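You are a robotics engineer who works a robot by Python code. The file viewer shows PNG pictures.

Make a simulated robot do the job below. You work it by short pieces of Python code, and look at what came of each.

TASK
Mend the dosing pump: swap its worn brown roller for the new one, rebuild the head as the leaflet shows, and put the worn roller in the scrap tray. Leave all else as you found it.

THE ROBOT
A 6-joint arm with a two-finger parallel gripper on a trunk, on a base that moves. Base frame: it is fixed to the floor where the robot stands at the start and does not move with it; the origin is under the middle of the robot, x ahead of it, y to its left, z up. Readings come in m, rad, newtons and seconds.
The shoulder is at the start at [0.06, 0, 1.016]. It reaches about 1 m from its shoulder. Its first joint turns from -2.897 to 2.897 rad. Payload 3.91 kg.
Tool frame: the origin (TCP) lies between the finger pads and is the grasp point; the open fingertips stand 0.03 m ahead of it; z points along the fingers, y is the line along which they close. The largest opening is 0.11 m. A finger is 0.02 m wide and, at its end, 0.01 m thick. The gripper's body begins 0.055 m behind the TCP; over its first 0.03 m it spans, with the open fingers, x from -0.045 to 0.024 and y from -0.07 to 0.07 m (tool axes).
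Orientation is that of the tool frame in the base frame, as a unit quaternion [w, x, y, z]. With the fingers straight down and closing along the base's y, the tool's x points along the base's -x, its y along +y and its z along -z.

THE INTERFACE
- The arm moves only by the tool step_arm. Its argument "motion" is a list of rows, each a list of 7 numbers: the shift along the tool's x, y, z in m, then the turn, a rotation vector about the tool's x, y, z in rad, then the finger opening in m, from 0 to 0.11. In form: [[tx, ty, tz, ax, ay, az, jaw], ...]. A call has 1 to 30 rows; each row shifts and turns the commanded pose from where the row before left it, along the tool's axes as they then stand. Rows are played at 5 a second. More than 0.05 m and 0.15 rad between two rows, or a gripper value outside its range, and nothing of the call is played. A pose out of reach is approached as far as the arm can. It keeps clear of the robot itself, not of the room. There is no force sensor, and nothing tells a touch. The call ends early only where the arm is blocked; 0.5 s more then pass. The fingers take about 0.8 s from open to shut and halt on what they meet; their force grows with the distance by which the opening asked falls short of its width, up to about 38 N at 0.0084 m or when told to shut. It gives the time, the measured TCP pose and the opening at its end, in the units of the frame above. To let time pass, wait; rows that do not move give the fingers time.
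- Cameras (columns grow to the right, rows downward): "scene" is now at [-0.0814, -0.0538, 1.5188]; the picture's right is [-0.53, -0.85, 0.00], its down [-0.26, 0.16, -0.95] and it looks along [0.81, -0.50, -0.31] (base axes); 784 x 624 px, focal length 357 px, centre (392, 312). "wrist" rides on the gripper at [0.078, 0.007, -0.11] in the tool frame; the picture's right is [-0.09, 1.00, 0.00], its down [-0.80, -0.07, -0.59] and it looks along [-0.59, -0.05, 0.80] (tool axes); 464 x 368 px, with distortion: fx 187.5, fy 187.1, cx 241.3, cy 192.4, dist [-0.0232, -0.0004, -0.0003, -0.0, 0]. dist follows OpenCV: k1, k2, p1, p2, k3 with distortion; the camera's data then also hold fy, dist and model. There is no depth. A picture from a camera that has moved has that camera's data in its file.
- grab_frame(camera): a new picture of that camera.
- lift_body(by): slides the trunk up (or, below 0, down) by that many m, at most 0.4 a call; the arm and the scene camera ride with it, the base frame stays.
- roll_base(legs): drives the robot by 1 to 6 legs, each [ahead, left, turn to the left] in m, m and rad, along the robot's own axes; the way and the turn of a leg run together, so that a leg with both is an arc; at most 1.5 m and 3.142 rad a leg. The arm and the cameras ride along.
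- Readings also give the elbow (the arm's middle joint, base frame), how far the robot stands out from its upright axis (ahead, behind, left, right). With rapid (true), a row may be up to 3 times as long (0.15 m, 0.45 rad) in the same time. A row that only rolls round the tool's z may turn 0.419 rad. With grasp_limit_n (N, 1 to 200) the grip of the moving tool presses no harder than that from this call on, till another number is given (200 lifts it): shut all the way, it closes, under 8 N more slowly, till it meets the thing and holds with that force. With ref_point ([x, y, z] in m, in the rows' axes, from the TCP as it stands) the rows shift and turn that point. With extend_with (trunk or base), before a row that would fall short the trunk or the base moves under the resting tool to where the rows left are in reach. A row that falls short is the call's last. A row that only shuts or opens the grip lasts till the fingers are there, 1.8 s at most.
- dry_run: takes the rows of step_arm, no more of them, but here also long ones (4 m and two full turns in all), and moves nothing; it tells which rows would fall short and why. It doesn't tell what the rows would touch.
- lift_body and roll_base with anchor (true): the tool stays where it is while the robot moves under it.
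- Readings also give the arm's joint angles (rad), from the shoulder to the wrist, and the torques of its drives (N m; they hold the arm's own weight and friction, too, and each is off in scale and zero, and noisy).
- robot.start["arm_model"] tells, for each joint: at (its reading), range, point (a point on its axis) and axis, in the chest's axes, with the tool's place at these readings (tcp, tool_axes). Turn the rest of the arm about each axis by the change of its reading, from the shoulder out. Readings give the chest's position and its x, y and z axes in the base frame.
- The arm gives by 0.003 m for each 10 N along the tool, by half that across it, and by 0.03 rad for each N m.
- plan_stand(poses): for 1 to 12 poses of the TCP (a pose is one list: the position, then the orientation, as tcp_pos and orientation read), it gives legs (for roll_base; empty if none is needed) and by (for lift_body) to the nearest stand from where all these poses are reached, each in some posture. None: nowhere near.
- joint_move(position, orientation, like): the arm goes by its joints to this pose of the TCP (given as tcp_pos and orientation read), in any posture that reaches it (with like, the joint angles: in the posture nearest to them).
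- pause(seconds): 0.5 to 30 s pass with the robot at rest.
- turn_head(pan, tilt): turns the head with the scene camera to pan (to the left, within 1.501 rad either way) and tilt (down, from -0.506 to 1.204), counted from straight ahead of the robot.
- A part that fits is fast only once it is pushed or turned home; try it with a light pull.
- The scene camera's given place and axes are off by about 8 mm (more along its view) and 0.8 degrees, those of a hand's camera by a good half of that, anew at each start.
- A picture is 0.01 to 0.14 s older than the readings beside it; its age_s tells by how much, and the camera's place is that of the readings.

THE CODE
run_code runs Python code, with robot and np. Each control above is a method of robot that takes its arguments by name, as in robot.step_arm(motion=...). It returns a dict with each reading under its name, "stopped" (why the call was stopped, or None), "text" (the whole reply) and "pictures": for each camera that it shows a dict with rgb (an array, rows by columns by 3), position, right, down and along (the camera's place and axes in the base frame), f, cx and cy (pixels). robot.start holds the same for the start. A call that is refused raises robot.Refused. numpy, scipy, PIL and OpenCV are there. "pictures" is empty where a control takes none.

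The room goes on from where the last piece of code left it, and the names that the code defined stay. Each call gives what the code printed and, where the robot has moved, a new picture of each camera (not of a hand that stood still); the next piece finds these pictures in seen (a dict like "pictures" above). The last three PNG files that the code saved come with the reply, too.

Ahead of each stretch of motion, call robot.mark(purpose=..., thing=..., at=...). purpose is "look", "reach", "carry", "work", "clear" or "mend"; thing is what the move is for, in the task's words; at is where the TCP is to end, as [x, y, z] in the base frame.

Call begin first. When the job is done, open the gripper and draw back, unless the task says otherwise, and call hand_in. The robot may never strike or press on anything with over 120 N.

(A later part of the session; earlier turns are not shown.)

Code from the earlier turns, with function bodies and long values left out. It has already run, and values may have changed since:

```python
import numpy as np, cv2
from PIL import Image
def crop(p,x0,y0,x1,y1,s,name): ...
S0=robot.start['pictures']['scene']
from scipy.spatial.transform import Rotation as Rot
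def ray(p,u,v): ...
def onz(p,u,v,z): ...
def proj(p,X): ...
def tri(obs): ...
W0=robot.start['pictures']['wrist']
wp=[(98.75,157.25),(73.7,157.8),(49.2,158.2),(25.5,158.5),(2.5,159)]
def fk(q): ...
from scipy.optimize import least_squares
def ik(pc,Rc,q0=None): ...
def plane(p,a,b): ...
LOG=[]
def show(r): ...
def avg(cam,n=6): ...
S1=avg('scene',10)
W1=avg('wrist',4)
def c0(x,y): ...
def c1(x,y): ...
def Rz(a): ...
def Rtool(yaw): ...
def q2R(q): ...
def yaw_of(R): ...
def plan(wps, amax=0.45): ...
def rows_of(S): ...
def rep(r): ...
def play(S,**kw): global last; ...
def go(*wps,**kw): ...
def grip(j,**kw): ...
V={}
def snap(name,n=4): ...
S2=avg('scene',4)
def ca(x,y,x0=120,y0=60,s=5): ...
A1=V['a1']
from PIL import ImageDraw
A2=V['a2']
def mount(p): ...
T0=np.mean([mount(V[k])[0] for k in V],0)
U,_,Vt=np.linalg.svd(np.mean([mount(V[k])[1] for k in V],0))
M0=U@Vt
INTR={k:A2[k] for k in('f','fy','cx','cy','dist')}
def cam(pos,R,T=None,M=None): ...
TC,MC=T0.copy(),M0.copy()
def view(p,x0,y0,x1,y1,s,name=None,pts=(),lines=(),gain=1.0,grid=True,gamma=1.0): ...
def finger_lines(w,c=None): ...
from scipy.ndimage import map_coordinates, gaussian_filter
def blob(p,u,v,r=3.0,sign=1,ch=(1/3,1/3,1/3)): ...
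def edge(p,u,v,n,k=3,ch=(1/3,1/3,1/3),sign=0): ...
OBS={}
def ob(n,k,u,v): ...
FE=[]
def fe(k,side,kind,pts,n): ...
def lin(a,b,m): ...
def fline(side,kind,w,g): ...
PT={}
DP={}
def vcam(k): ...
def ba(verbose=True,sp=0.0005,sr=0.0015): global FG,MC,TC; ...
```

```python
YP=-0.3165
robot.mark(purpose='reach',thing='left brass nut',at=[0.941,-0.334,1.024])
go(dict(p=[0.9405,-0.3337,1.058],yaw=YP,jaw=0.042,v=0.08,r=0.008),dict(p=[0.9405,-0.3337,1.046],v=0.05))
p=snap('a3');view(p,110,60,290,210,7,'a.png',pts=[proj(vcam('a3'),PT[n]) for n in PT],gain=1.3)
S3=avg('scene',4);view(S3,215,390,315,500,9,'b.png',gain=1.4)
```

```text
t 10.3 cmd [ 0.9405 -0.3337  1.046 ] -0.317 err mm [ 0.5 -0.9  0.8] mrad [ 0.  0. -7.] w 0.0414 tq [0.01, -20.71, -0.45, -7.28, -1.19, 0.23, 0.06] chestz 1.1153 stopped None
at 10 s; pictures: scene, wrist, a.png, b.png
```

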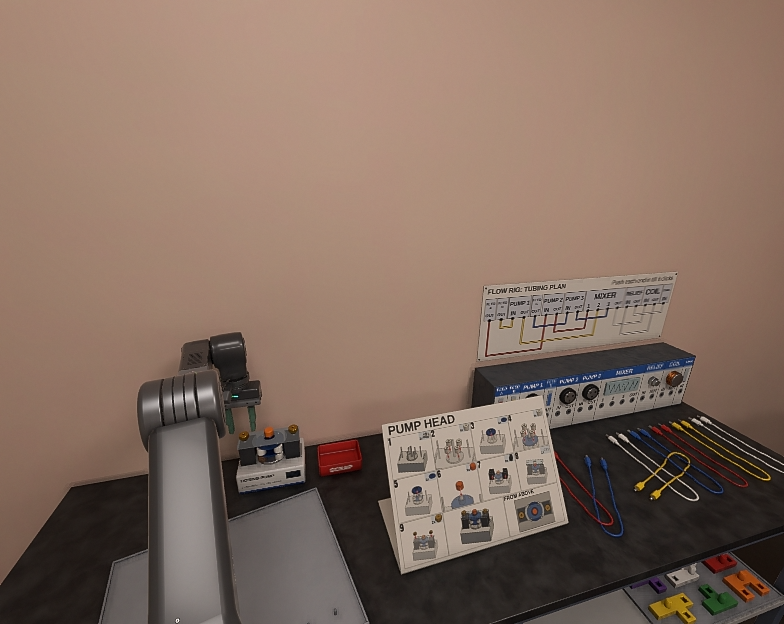

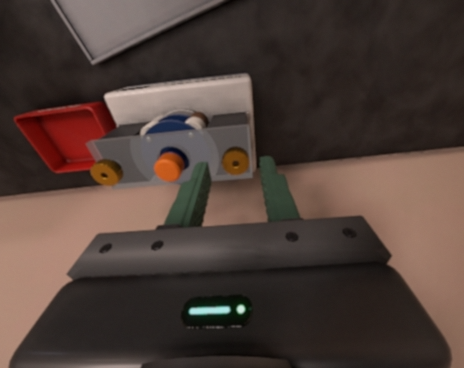

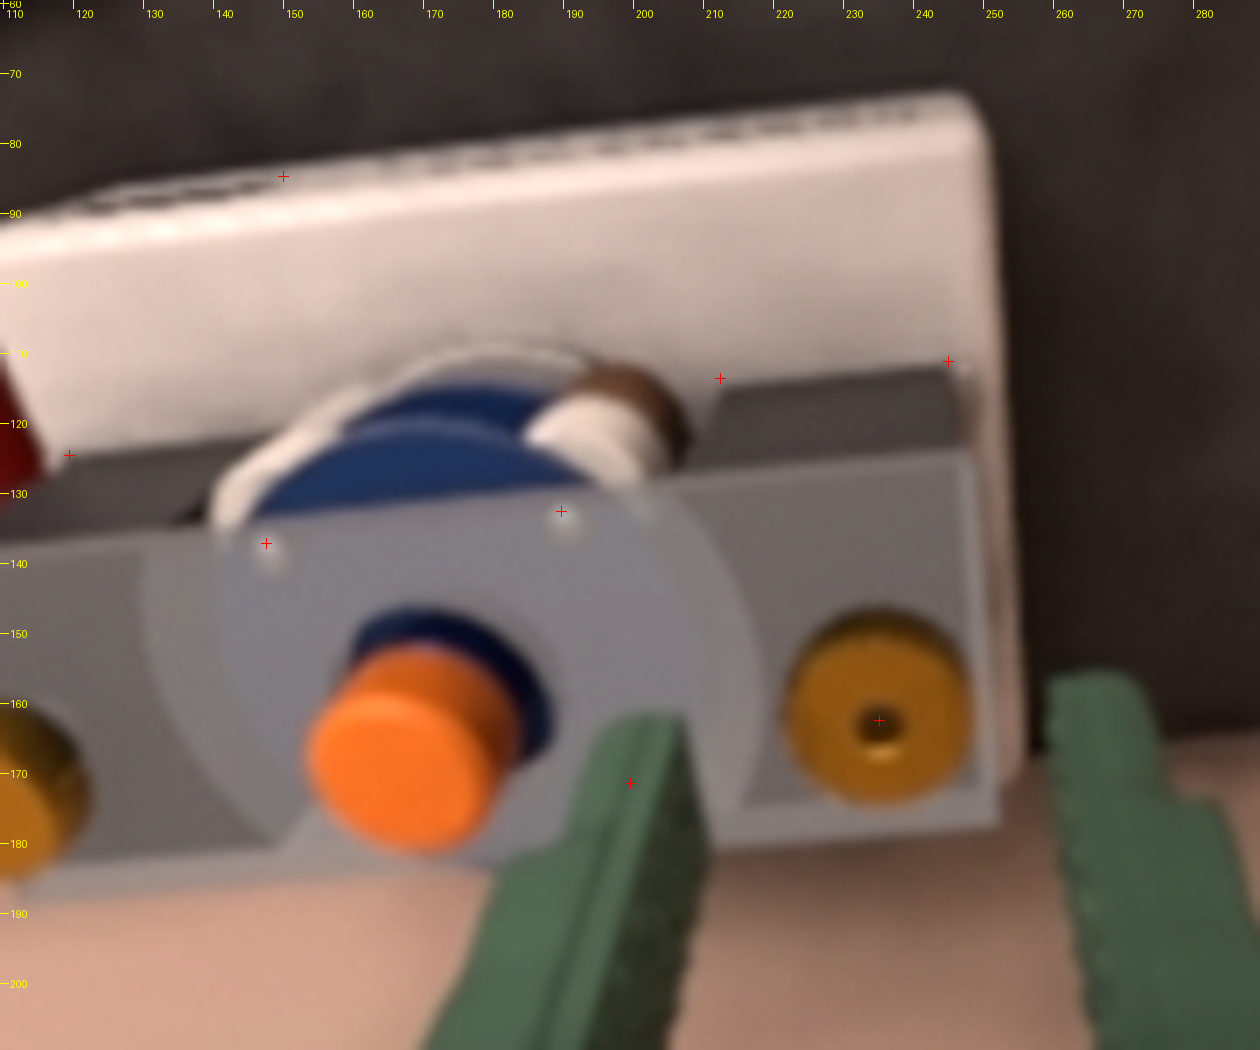

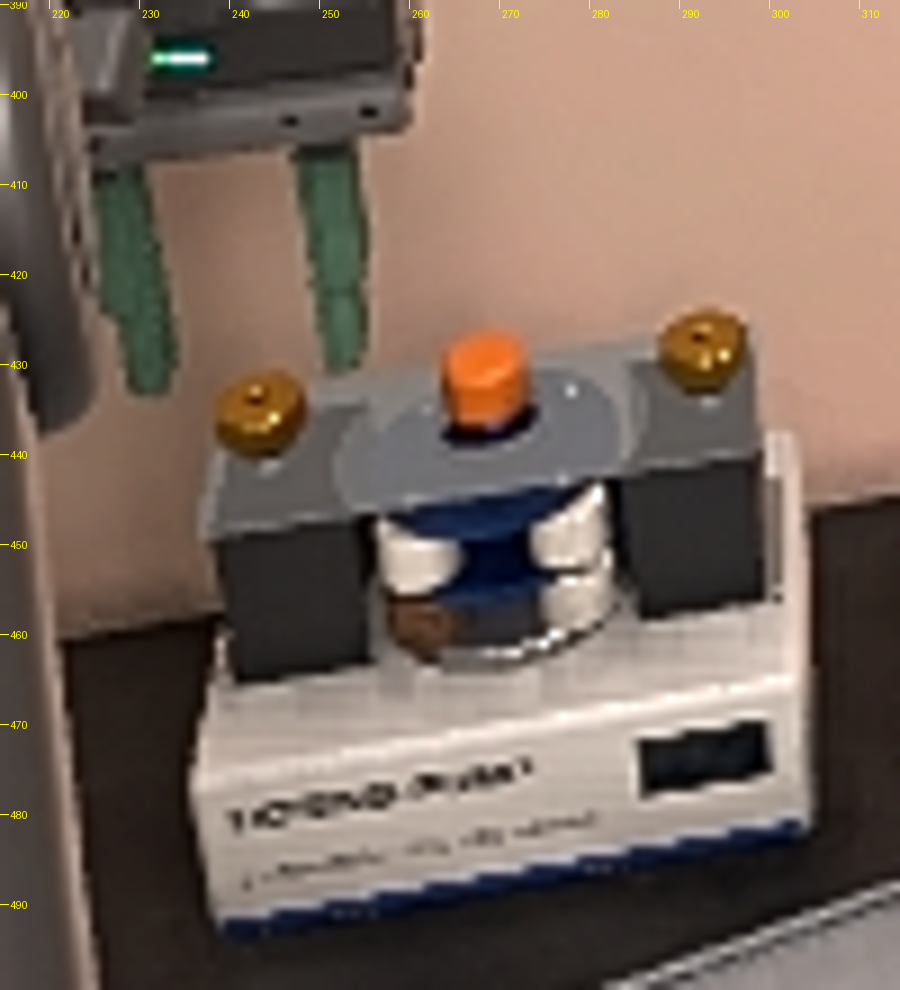

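```python
A3=V['a3']
ob('nutL','a3',*blob(A3,235.1,163.2,4,-1));ob('nutR','a3',*blob(A3,105,172,4,-1))
ob('pFL','a3',190.2,133.6);ob('pFR','a3',147.9,138.2);ob('blkLi','a3',212.4,114.9);ob('blkLo','a3',245.2,112.1);ob('blkRo','a3',119.3,124.7)
ob('matBR','a3',92.6,64.8)
for k,u,v in (('a2',260.3,182),('a3',252.2,177.3)): ob('covBL',k,u,v)
for k,u,v in (('a1',290.6,177.4),('a2',255.8,139.3),('a3',246.8,125.9)): ob('blkLtop',k,u,v)
ba()
view(A3,70,40,170,200,7,'a.png',pts=[proj(vcam('a3'),PT[n]) for n in PT],gain=1.5)
```

```text
T [ 0.078   0.0113 -0.1091] sd [0.6593 0.3779 0.9016] rot [-0.0116 -0.0032  0.0013] [0.0023 0.0048 0.0019] finger [ 0.6875 -0.0047 -0.3494]
a1 [ 0.  -0.6 -0.1  0.   0.5 -0.6] rms 2.22 [('nutR', [0.1, -10.4])]
a2 [0.2 0.  0.3 0.5 0.3 0.1] rms 5.42 [('nutR', [26.5, -0.2])]
a3 [-0.3  0.3 -0.  -1.3 -0.5  0. ] rms 112.99 [('nutR', [-173.4, 474.6])]
lift [ 0.2  0.2 -0.2  1.2 -0.1  0.1] rms 0.29 [('matBR', [0.8, 0.1]), ('newtop', [0.2, 0.8])]
w0 [-0.2 -0.2  0.3 -1.6  0.7  0.8] rms 0.33 [('newtop', [0.8, 0.4])]
w1 [-0.1  0.3 -0.1  0.3 -1.7  1.2] rms 0.56 [('newtop', [-0.8, -2.2])]
[-0.1  0.1  0.1  0.2  0.3  0.3 -0.3 -0.2 -0.3 -0.2  0.3 -0.2 -0.1 -0.1 -0.  -0.1 -0.1  0.1 -0.  -0.1 -0.1 -0.  -0.  -0.1  0.   0.1  0.1 -0.  -0.1  0.2  0.1
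 -0.3  0.4  0.1  0.2 -0.2 -0.1 -0.3 -0.2  0.4  0.6 -0. ]
nutL [ 0.9417 -0.3343  1.0048] [1.5 0.6 2.7]
nutR [ 0.9645 -0.5158  0.8775] [165.  166.8 335. ]
pFL [ 0.9078 -0.3665  0.9783] [0.8 0.8 2.3]
pFR [ 0.8949 -0.4073  0.9767] [0.8 1.1 2. ]
pBL [ 0.9485 -0.3802  0.9782] [1.8 1.2 3.2]
matBR [ 0.8029 -0.4735  0.8687] [1.3 1.1 2.1]
matBL [ 0.8402 -0.0342  0.8692] [7.2 1.3 9.4]
matFL [ 0.4906 -0.0047  0.8679] [1.5 0.9 2.8]
newtop [ 0.5334 -0.0481  0.8827] [1.6 1.1 3. ]
peg1 [ 0.5283 -0.0972  0.8709] [1.5 1.2 2.9]
peg2 [ 0.5241 -0.1469  0.8709] [1.5 1.5 3.1]
peg3 [ 0.5199 -0.1964  0.8708] [1.5 2.  3.3]
peg4 [ 0.5158 -0.246   0.8704] [1.6 2.5 3.5]
peg5 [ 0.5111 -0.3     0.865 ] [1.7 4.5 5.7]
blkLi [ 0.9101 -0.35    0.9271] [1.  0.8 3.1]
blkLo [ 0.9238 -0.3144  0.923 ] [1.1 0.6 3.3]
disp [ 0.8541 -0.4119  0.8903] [1.1 1.3 3.4]
blkRo [ 0.8745 -0.4606  0.9231] [0.9 1.4 2.4]
covBL [ 0.9661 -0.3268  0.9975] [ 6.3  1.7 10.1]
blkLtop [ 0.9228 -0.3142  0.9794] [1.1 0.5 2.7]
at 10 s; pictures: a.png
```

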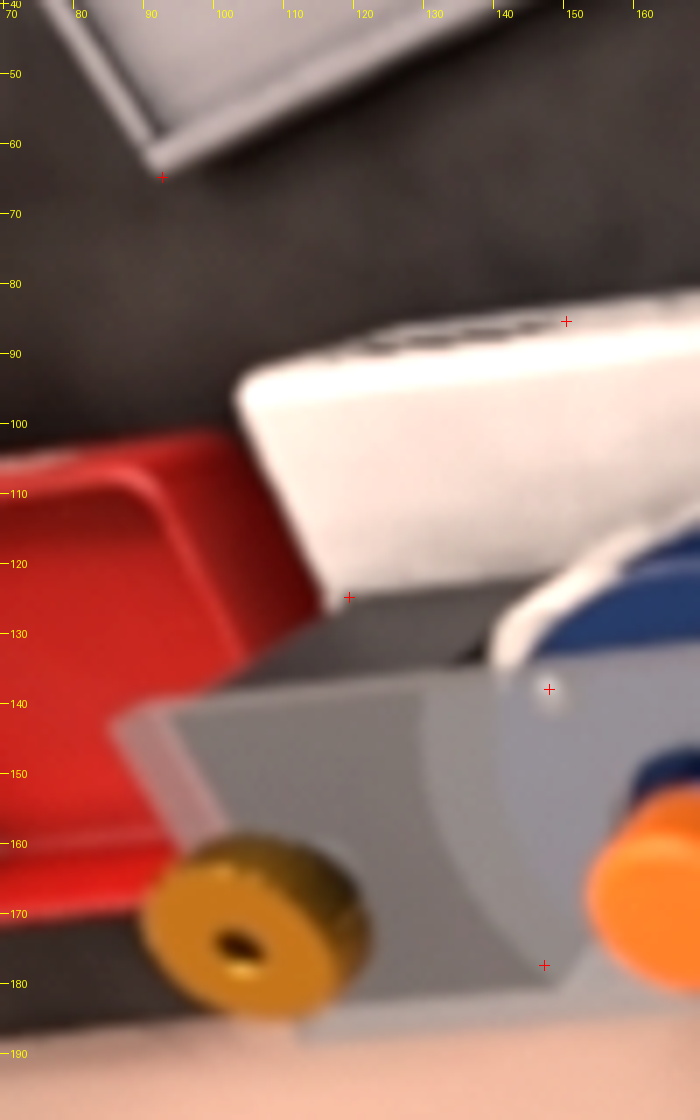

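```python
ob('nutR','a3',*blob(A3,103.8,174.7,4,-1));PT.pop('nutR');ba(False)
for n in('nutL','nutR','pFL','pFR','pBL','blkLtop','blkLo'): print(n,PT[n])
def circ(c,r,a=None):
    a=np.linspace(0,2*np.pi,49) if a is None else np.asarray(a)
    return np.array(c)+r*np.stack([np.cos(a),np.sin(a),0*a],1)
def fitcirc(c,r,arcs,fix=(),k=2.5,ch=None,sign=0,it=3,quiet=False,cams=None):
    # arcs: {view:[(a0,a1)...]} degrees, 0 = away from the robot along the pump's n axis, 90 = left
    x=np.r_[c,r].astype(float);free=[i for i in range(4) if 'xyzr'[i] not in fix]
    cs={kk:(cams[kk] if cams else vcam(kk)) for kk in arcs}
    for _ in range(it):
        E=[]
        for kk,L in arcs.items():
            for a0,a1 in L:
                for a in np.radians(np.arange(a0,a1+.1,8))+YP:
                    q=proj(cs[kk],circ(x[:3],x[3],[a-.02,a,a+.02]));t=q[2]-q[0];n=np.array([t[1],-t[0]]);n/=np.linalg.norm(n)
                    if n@(q[1]-proj(cs[kk],x[:3]))<0:n=-n
                    e,s,ok=edge(V[kk],*q[1],n,k,ch,sign)
                    if ok and s>1.5:E.append((kk,a,e,n))
        def f(y):
            z=x.copy();z[free]=y;return np.array([(proj(cs[kk],circ(z[:3],z[3],[a]))-e)@n for kk,a,e,n in E])
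        s=least_squares(f,x[free],loss='soft_l1',f_scale=.3,x_scale=1e-3);x[free]=s.x
    if not quiet: print('circle',x,'n',len(E),'rms',np.round(np.sqrt((s.fun**2).mean()),2))
    return x
far=[(-80,80)]
nl=fitcirc(PT['nutL'],.0115,{k:[(-85,85)] for k in('a1','a2','a3')})
nr=fitcirc(PT['nutR'],.0115,{k:[(-120,40)] for k in('a1','a2','a3')})
nl2=fitcirc(nl[:3]-[0,0,.007],nl[3],{k:[(120,240)] for k in('a1','a2','a3')},fix='xyr')
C=(nl[:3]+nr[:3])/2;print(C,np.linalg.norm(nl[:2]-nr[:2]),np.arctan2(-(nl[0]-nr[0]),nl[1]-nr[1]))
cp=fitcirc([C[0],C[1],1.007],.011,{'a1':[(-85,85)],'a3':[(-120,40)]})
dk=fitcirc([C[0],C[1],.975],.038,{k:[(150,210)] for k in('a1','a2','a3')},fix='xy')
c=vcam('a3');view(A3,80,100,280,200,7,'a.png',lines=[proj(c,circ(x[:3],x[3])) for x in(nl,nr,nl2,cp,dk)],gain=1.3)
```

```text
T [ 0.0781  0.0113 -0.1091] sd [0.6434 0.373  0.8967] rot [-0.0118 -0.0041  0.0011] [0.0023 0.0046 0.0019] finger [ 0.6862 -0.0046 -0.3638]
nutL [ 0.9413 -0.3342  1.0056]
nutR [ 0.9022 -0.4525  1.0047]
pFL [ 0.9077 -0.3663  0.9788]
pFR [ 0.895  -0.4071  0.9771]
pBL [ 0.9481 -0.3799  0.9792]
blkLtop [ 0.9225 -0.3141  0.9802]
blkLo [ 0.9236 -0.3143  0.924 ]
circle [ 0.9424 -0.3343  1.0031  0.0121] n 66 rms 0.21
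circle [ 0.9022 -0.4526  1.004   0.0125] n 63 rms 0.28
circle [ 0.9424 -0.3343  0.9937  0.0121] n 48 rms 0.19
[ 0.9223 -0.3934  1.0035] 0.12488141849883146 -0.32741463958777434
circle [ 0.922  -0.3935  1.0063  0.0117] n 43 rms 0.19
circle [ 0.9223 -0.3934  0.9774  0.0384] n 24 rms 1.12
at 10 s; pictures: a.png
```

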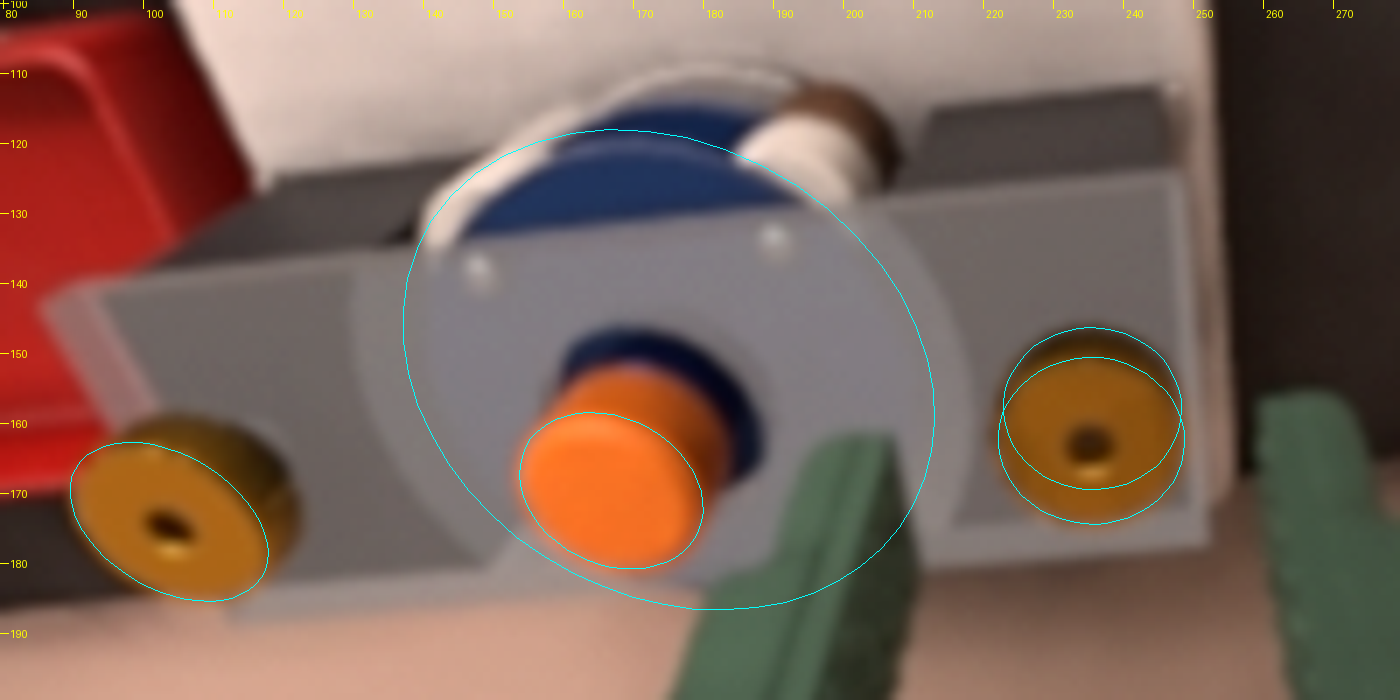

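```python
go(dict(p=[0.9414,-0.3334,1.022],v=0.05))
snap('a4')
grip(0.0,grasp_limit_n=15)
p=snap('a5');view(p,180,130,300,220,9,'a.png',gain=1.4);view(V['a4'],180,130,300,220,9,'b.png',gain=1.4,lines=[proj(vcam('a4'),circ(x[:3],x[3])) for x in(nl,)])
```

```text
t 11.3 cmd [ 0.9414 -0.3334  1.022 ] -0.317 err mm [ 0.1 -1.3  0.4] mrad [-0. -2. -7.] w 0.0414 tq [-1.09, -21.59, -0.81, -7.15, -1.18, 0.22, 0.03] chestz 1.1149 stopped None
t 12.6 cmd [ 0.9414 -0.3334  1.022 ] -0.317 err mm [ 0.3 -1.6  0.3] mrad [ 0.  0. -7.] w 0.025 tq [-2.08, -21.44, -0.57, -6.33, -0.78, 0.4, 0.06] chestz 1.1149 stopped None
at 13 s; pictures: scene, wrist, a.png, b.png
```

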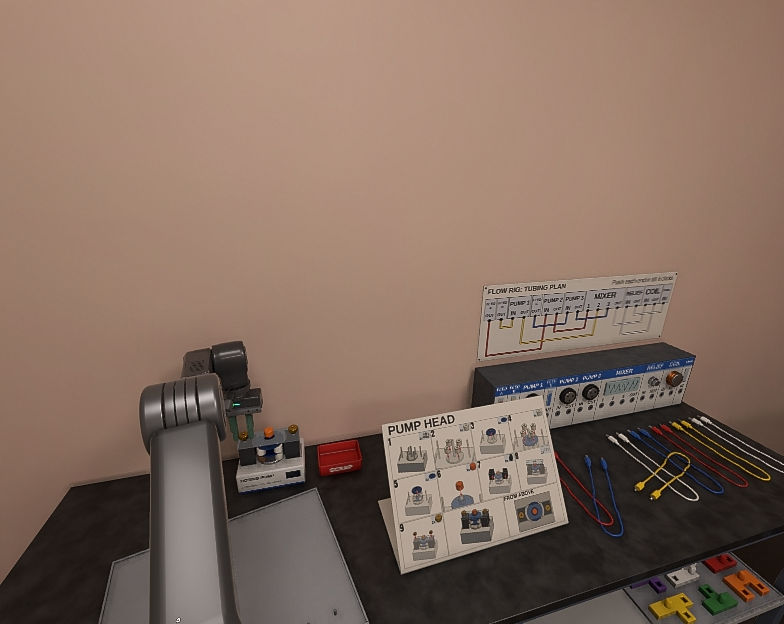

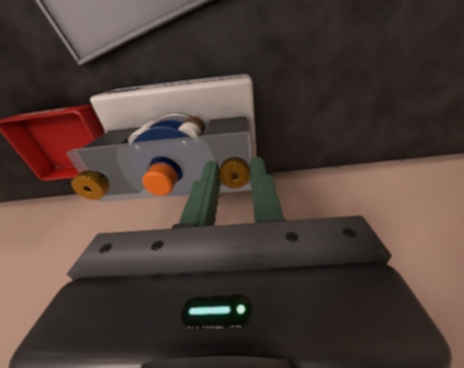

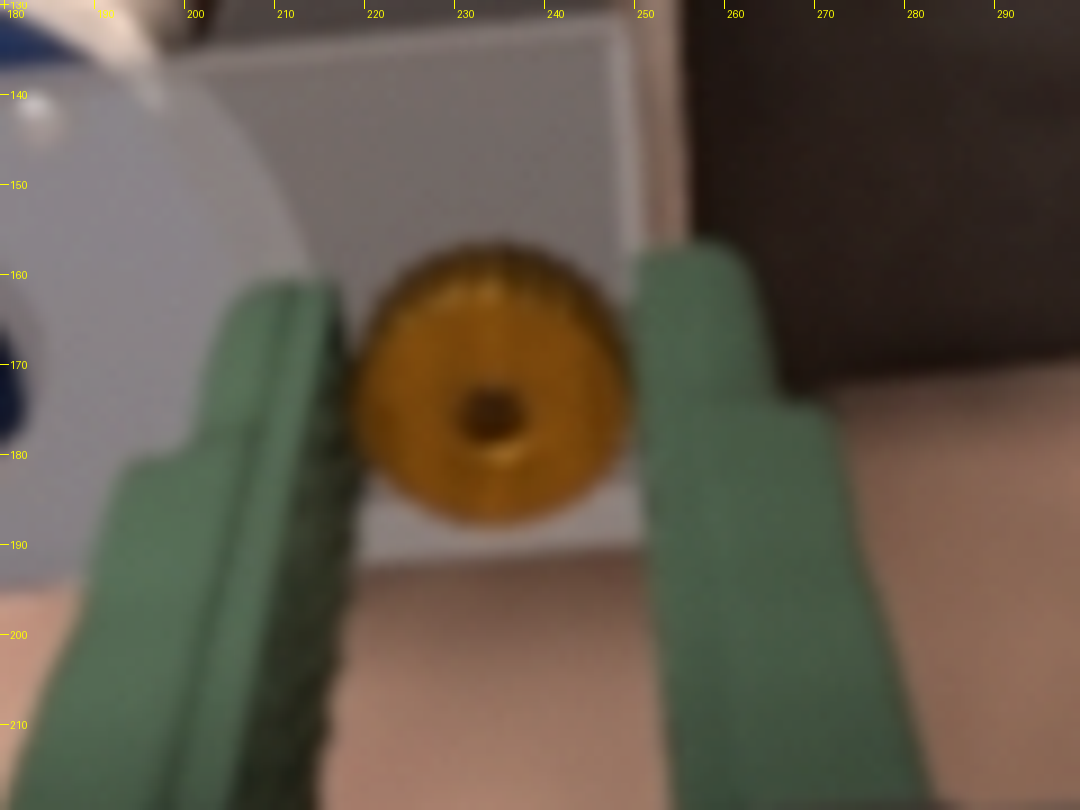

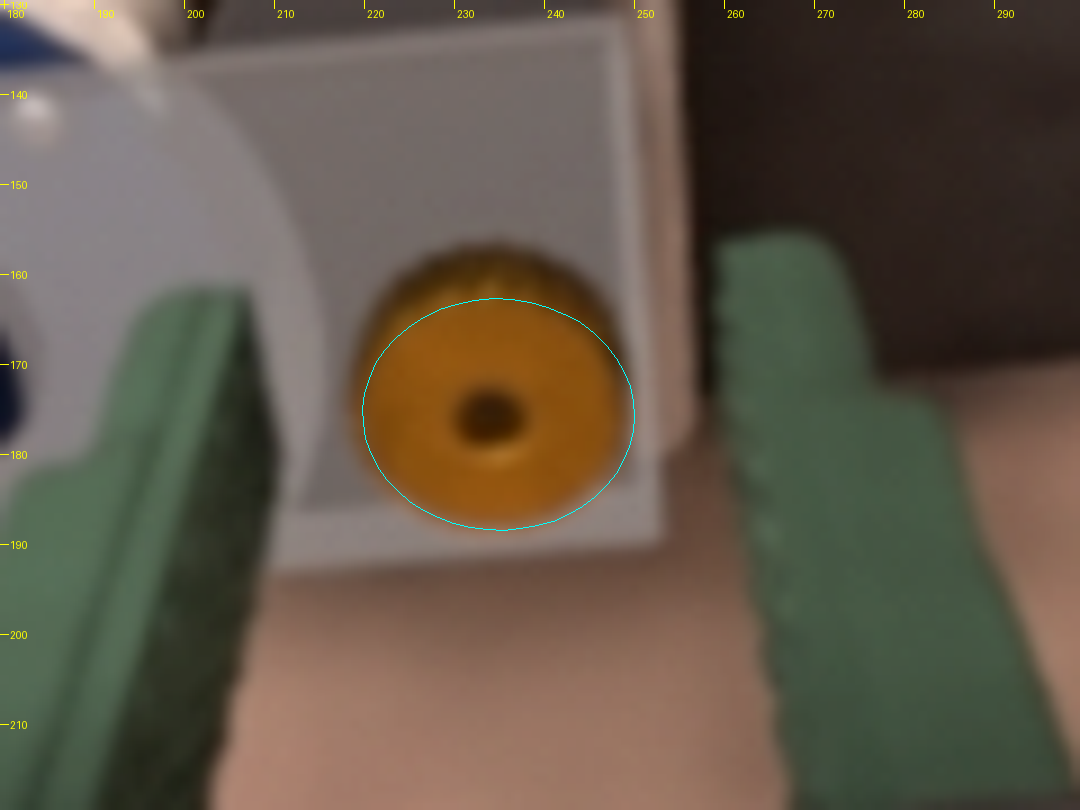

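```python
robot.mark(purpose='work',thing='left brass nut',at=[0.9414,-0.3334,1.026])
go(dict(p=[0.9414,-0.3334,1.026],v=0.02))
p=snap('a6');view(p,180,130,300,220,9,'a.png',gain=1.4)
def flow(k1,k2,box):
    x0,y0,x1,y1=box;a=cv2.cvtColor(V[k1]['rgb'],cv2.COLOR_RGB2GRAY).astype(np.float32);b=cv2.cvtColor(V[k2]['rgb'],cv2.COLOR_RGB2GRAY).astype(np.float32)
    y,x=np.mgrid[y0:y1,x0:x1];t=a[y0:y1,x0:x1]
    f=lambda s:(map_coordinates(b,[y+s[1],x+s[0]],order=1)*s[2]+s[3]-t).ravel()
    m=cv2.matchTemplate(b[max(0,y0-10):y1+10,max(0,x0-10):x1+10],t,cv2.TM_CCOEFF_NORMED);j,i=np.unravel_index(m.argmax(),m.shape)
    return least_squares(f,[i-min(10,x0)+.01,j-min(10,y0)+.01,1,0]).x[:2]
print('nut',flow('a5','a6',(224,166,245,186)),'cap',flow('a5','a6',(138,155,182,198)),'nutR',flow('a5','a6',(68,166,112,202)),'mat',flow('a5','a6',(65,45,100,70)))
print('a4-a5 nut',flow('a4','a5',(224,166,245,186)),'cap',flow('a4','a5',(138,155,182,198)),'mat',flow('a4','a5',(65,45,100,70)))
```

```text
t 13.1 cmd [ 0.9414 -0.3334  1.026 ] -0.317 err mm [ 0.3 -1.6 -3.7] mrad [ 0.  0. -7.] w 0.025 tq [-2.35, -23.7, -0.25, -7.91, -1.28, 0.49, 0.09] chestz 1.1143 stopped None
nut [0.0087 0.0118] cap [0.0105 0.009 ] nutR [0.0133 0.0111] mat [-0.0016  0.0204]
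a4-a5 nut [-0.5882 -0.1298] cap [ 0.1907 -0.1512] mat [0.2559 0.1116]
at 13 s; pictures: scene, wrist, a.png
```

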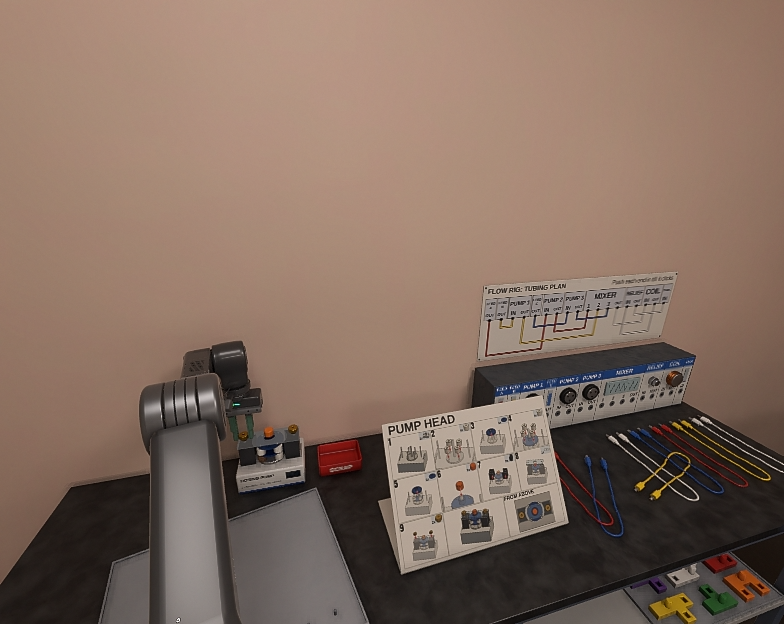

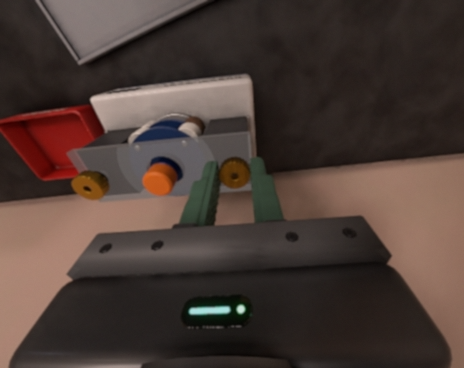

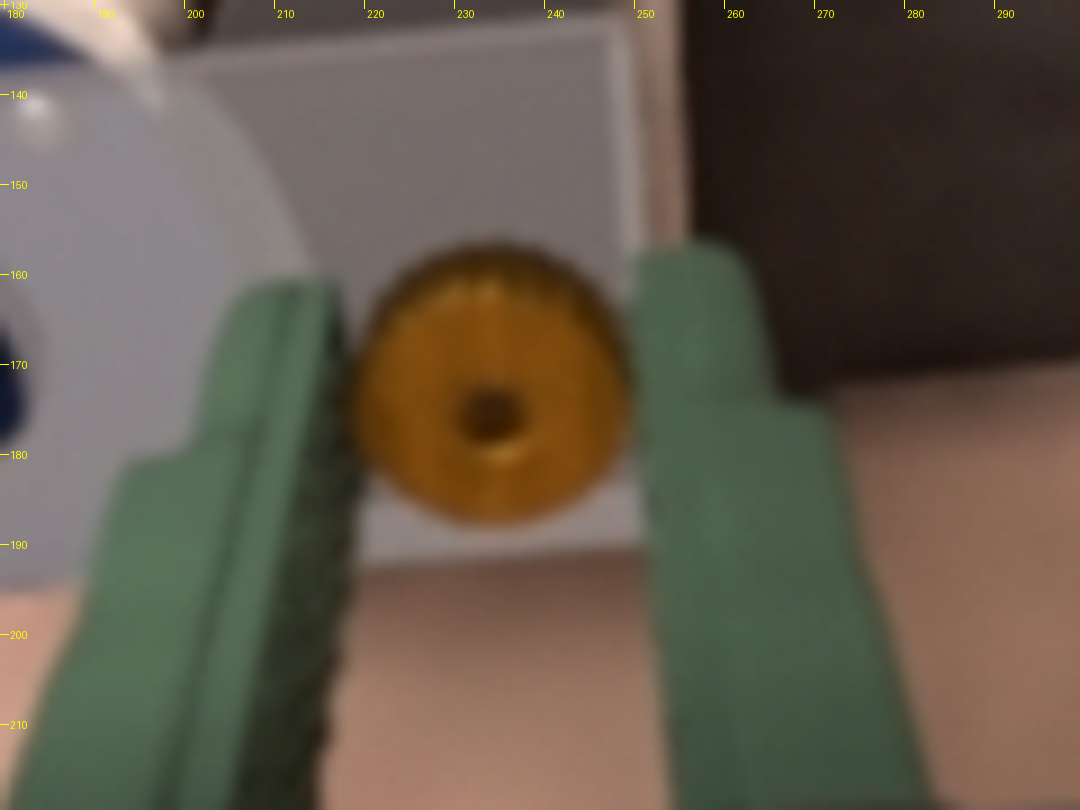

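```python
last=robot.pause(seconds=0.5);rep(last)
p=snap('a7')
print('nut',flow('a5','a7',(224,166,245,186)),'cap',flow('a5','a7',(138,155,182,198)),'nutR',flow('a5','a7',(68,166,112,202)),'mat',flow('a5','a7',(65,45,100,70)))
for l in LOG[-5:]: print(l['r']['joint angles'],l['r']['tcp_pos'],l['r']['joint torques'])
```

```text
t 13.6 cmd [ 0.9414 -0.3334  1.026 ] -0.317 err mm [ 0.3 -1.6 -3.7] mrad [ 0.  0. -7.] w 0.025 tq [-1.82, -24.95, -0.43, -8.35, -1.24, 0.72, 0.03] chestz 1.1144 stopped None
nut [0.011  0.0092] cap [0.0128 0.019 ] nutR [0.0154 0.0173] mat [0.0201 0.0703]
[0.103, 1.189, 0.0, 0.435, -0.002, 1.515, 0.215] [0.941, -0.3346, 1.0468] [0.01, -20.71, -0.45, -7.28, -1.19, 0.23, 0.06]
[0.103, 1.21, 0.0, 0.457, -0.002, 1.471, 0.216] [0.9415, -0.3347, 1.0224] [-1.09, -21.59, -0.81, -7.15, -1.18, 0.22, 0.03]
[0.103, 1.211, 0.0, 0.454, 0.0, 1.477, 0.215] [0.9417, -0.335, 1.0223] [-2.08, -21.44, -0.57, -6.33, -0.78, 0.4, 0.06]
[0.103, 1.21, 0.0, 0.457, 0.0, 1.475, 0.216] [0.9417, -0.335, 1.0223] [-2.35, -23.7, -0.25, -7.91, -1.28, 0.49, 0.09]
[0.103, 1.208, 0.0, 0.459, 0.0, 1.475, 0.216] [0.9417, -0.335, 1.0223] [-1.82, -24.95, -0.43, -8.35, -1.24, 0.72, 0.03]
at 14 s; pictures: scene, wrist
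```

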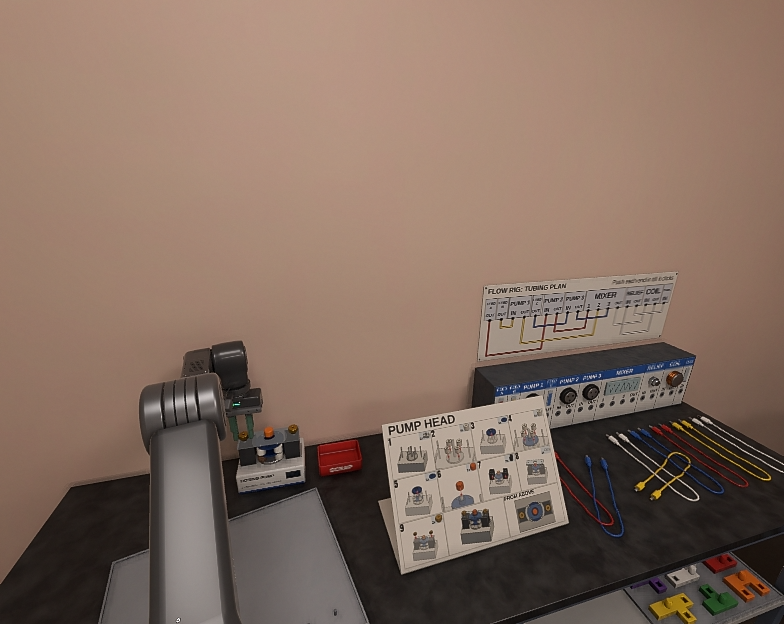

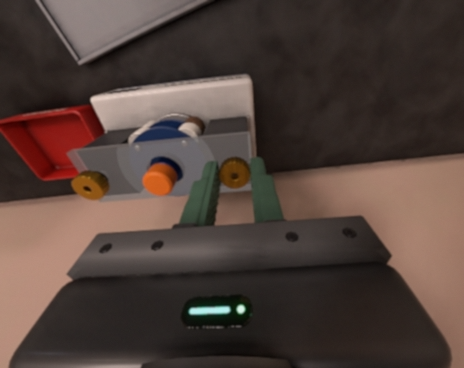

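```python
S4=avg('scene',8)
a=view(S1,398,470,452,535,11,gain=1.3,grid=False);b=view(S4,396,508,450,570,11,gain=1.3,grid=False)
im=Image.new('RGB',(1200,720));im.paste(a,(0,0));im.paste(b,(600,0));im.save('a.png')
nh=np.array([np.cos(YP),np.sin(YP),0]);th=np.array([-np.sin(YP),np.cos(YP),0])
view(A1,0,150,464,240,3,'b.png',gain=1.5)
for u,v in((400,177),(30,217)):
    e,_,_=edge(A1,u,v,(0,1),5);X=onz(vcam('a1'),*e,.863);print(e,X,(X-C)@nh,(X-C)@th)
```

```text
[400.  177.6] [ 1.1084 -0.0812  0.863 ] 0.0796491616239219 0.35462391834845663
[ 30.  215.1] [ 0.8461 -0.9495  0.863 ] 0.10071183064848559 -0.5521871535458788
at 14 s; pictures: a.png, b.png
```

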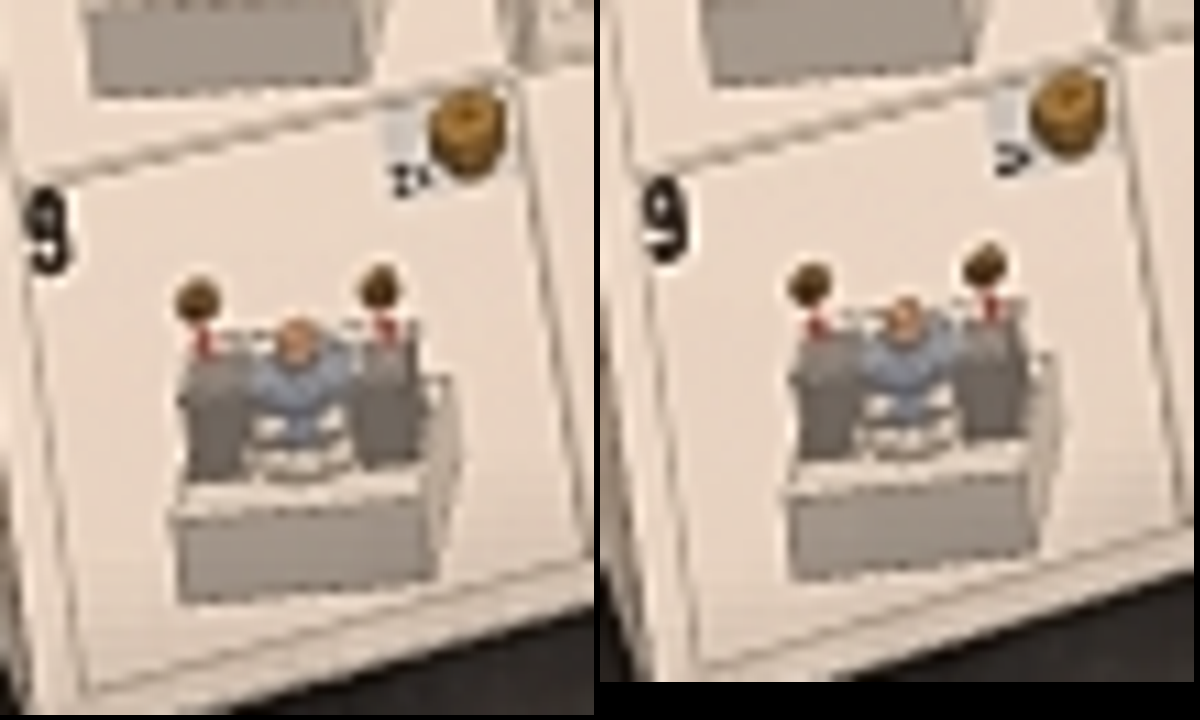

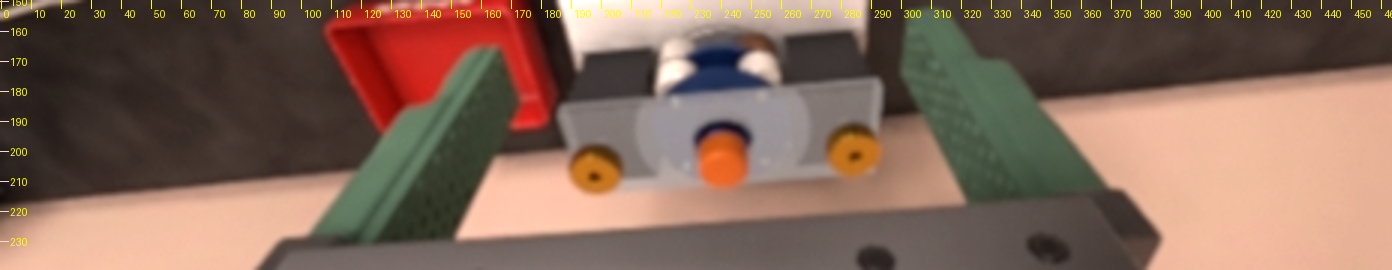

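```python
robot.mark(purpose='work',thing='left brass nut',at=[0.9414,-0.3336,1.032])
go(dict(p=[0.9414,-0.3336,1.032],v=0.012))
p=snap('a8')
print('nut',flow('a5','a8',(224,166,245,186)),'cap',flow('a5','a8',(138,155,182,198)),'nutR',flow('a5','a8',(68,166,112,202)),'mat',flow('a5','a8',(65,45,100,70)))
view(p,180,130,300,220,9,'a.png',gain=1.4)
```

```text
t 14.7 cmd [ 0.9414 -0.3336  1.032 ] -0.317 err mm [-0.7 -0.8 -3.7] mrad [ 3.  6. -7.] w 0.0257 tq [-0.67, -26.23, -0.07, -10.68, -1.75, 0.13, 0.06] chestz 1.1144 stopped None
nut [ 0.034  -3.0393] cap [ 2.1788 -2.1072] nutR [ 5.0687 -2.2836] mat [4.0524 1.0583]
at 15 s; pictures: scene, wrist, a.png
```

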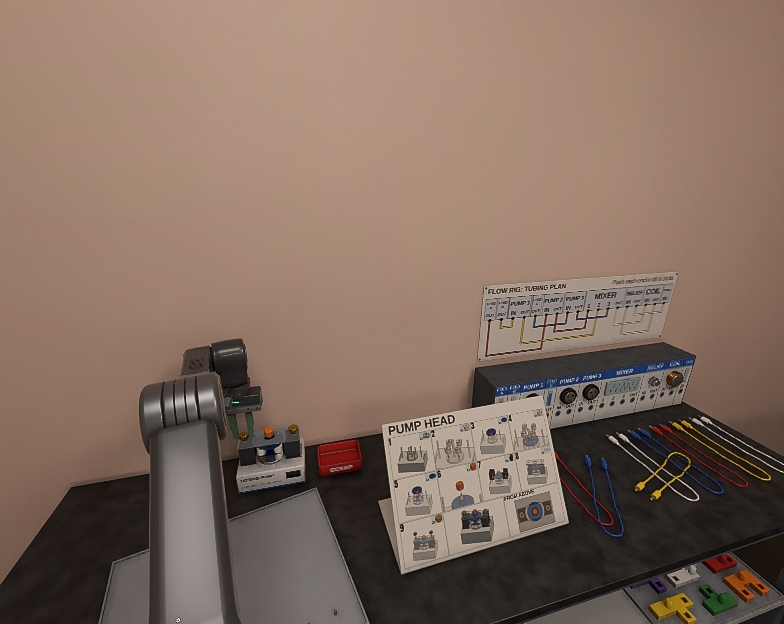

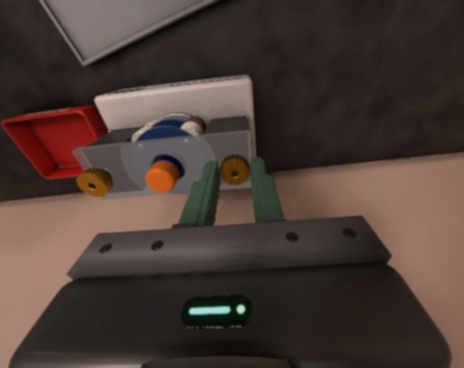

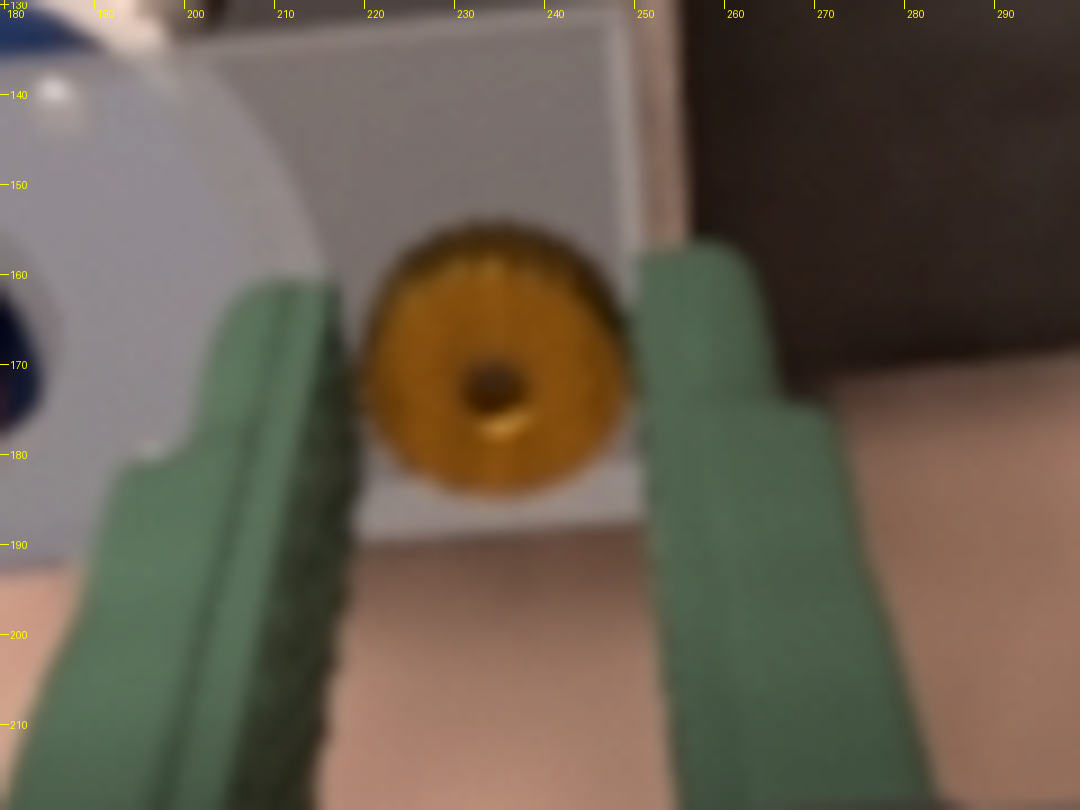

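```python
ims=[view(S0,480,232,530,262,8,gain=1.2),view(S1,472,244,522,274,8,gain=1.2),view(S2,470,276,520,306,8,gain=1.2),view(S0,625,226,675,256,8,gain=1.2),view(S1,650,236,700,266,8,gain=1.2),view(S2,640,262,690,292,8,gain=1.2)]
im=Image.new('RGB',(1200,480))
for i,a in enumerate(ims): im.paste(a,(400*(i%3),240*(i//3)))
im.save('a.png')
sift=cv2.SIFT_create(contrastThreshold=0.02)
def kp(p,box):
    g=cv2.resize(cv2.cvtColor(p['rgb'],cv2.COLOR_RGB2GRAY),None,fx=2,fy=2,interpolation=cv2.INTER_CUBIC);m=np.zeros_like(g);m[2*box[1]:2*box[3],2*box[0]:2*box[2]]=1
    k,d=sift.detectAndCompute(g,m);return np.array([q.pt for q in k])/2-.25,d
k0,d0=kp(S0,(490,240,660,298));k1,d1=kp(S1,(483,250,682,318))
out=[]
for m,n in cv2.BFMatcher().knnMatch(d0,d1,k=2):
    if m.distance<.6*n.distance:
        X,e=tri([(S0,*k0[m.queryIdx]),(S1,*k1[m.trainIdx])])
        if np.abs(e).max()<1: out.append([(X-C)@nh,(X-C)@th,X[2]])
out=np.array(out);print(len(out),np.percentile(out[:,0],[10,50,90]),np.median(out,0))
for u,v in((275,192.5),(303,197.5)): X=onz(vcam('w0'),u,v,0);print(X,(X-C)@nh,(X-C)@th)
view(W0,250,160,350,230,8,'b.png',gain=1.5)
```

```text
67 [0.0167 0.0936 0.1132] [ 0.0936 -1.1821  1.2963]
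[1.3097 0.3925 0.    ] 0.12357354794315417 0.8674692870975058
[1.3829 0.6231 0.    ] 0.12133200678450093 1.1093952755388923
at 15 s; pictures: a.png, b.png
```

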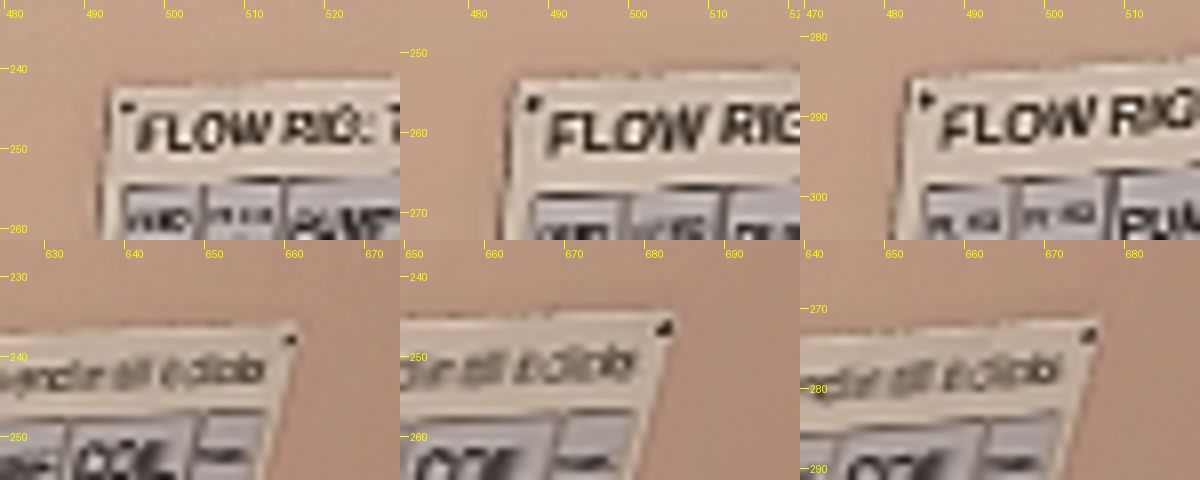

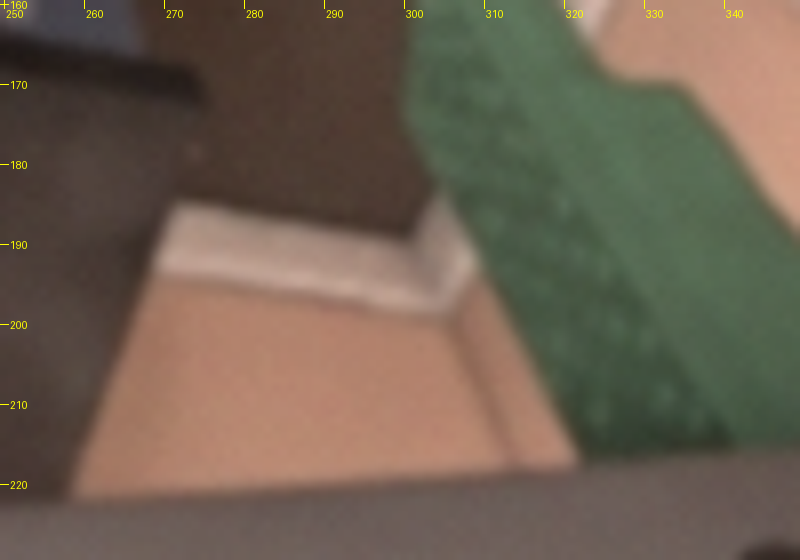

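```python
view(S2,210,315,310,450,8,'a.png',gain=1.8,gamma=.8)
c=cam(np.zeros(3),np.eye(3))
for u,v in((95,231),(368,212),(69,272),(391,262),(12,362),(450,350),(65,285),(400,270)):
    o,d=ray(c,u,v);print((u,v),[np.round(o+d*(x-o[0])/d[0],3) for x in(0.015,0.024,0.035)])
view(V['a8'],0,180,464,368,3,'b.png',gain=1.8,gamma=.7)
```

```text
(95, 231) [array([ 0.015, -0.066, -0.047]), array([ 0.024, -0.055, -0.056]), array([ 0.035, -0.042, -0.066])]
(368, 212) [array([ 0.015,  0.065, -0.047]), array([ 0.024,  0.057, -0.056]), array([ 0.035,  0.048, -0.067])]
(69, 272) [array([ 0.015, -0.063, -0.069]), array([ 0.024, -0.053, -0.074]), array([ 0.035, -0.04 , -0.081])]
(391, 262) [array([ 0.015,  0.059, -0.072]), array([ 0.024,  0.052, -0.078]), array([ 0.035,  0.044, -0.084])]
(12, 362) [array([ 0.015, -0.06 , -0.097]), array([ 0.024, -0.05 , -0.099]), array([ 0.035, -0.038, -0.101])]
(450, 350) [array([ 0.015,  0.059, -0.098]), array([ 0.024,  0.052, -0.099]), array([ 0.035,  0.044, -0.101])]
(65, 285) [array([ 0.015, -0.061, -0.074]), array([ 0.024, -0.051, -0.079]), array([ 0.035, -0.038, -0.085])]
(400, 270) [array([ 0.015,  0.06 , -0.076]), array([ 0.024,  0.053, -0.08 ]), array([ 0.035,  0.045, -0.086])]
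at 15 s; pictures: a.png, b.png
```

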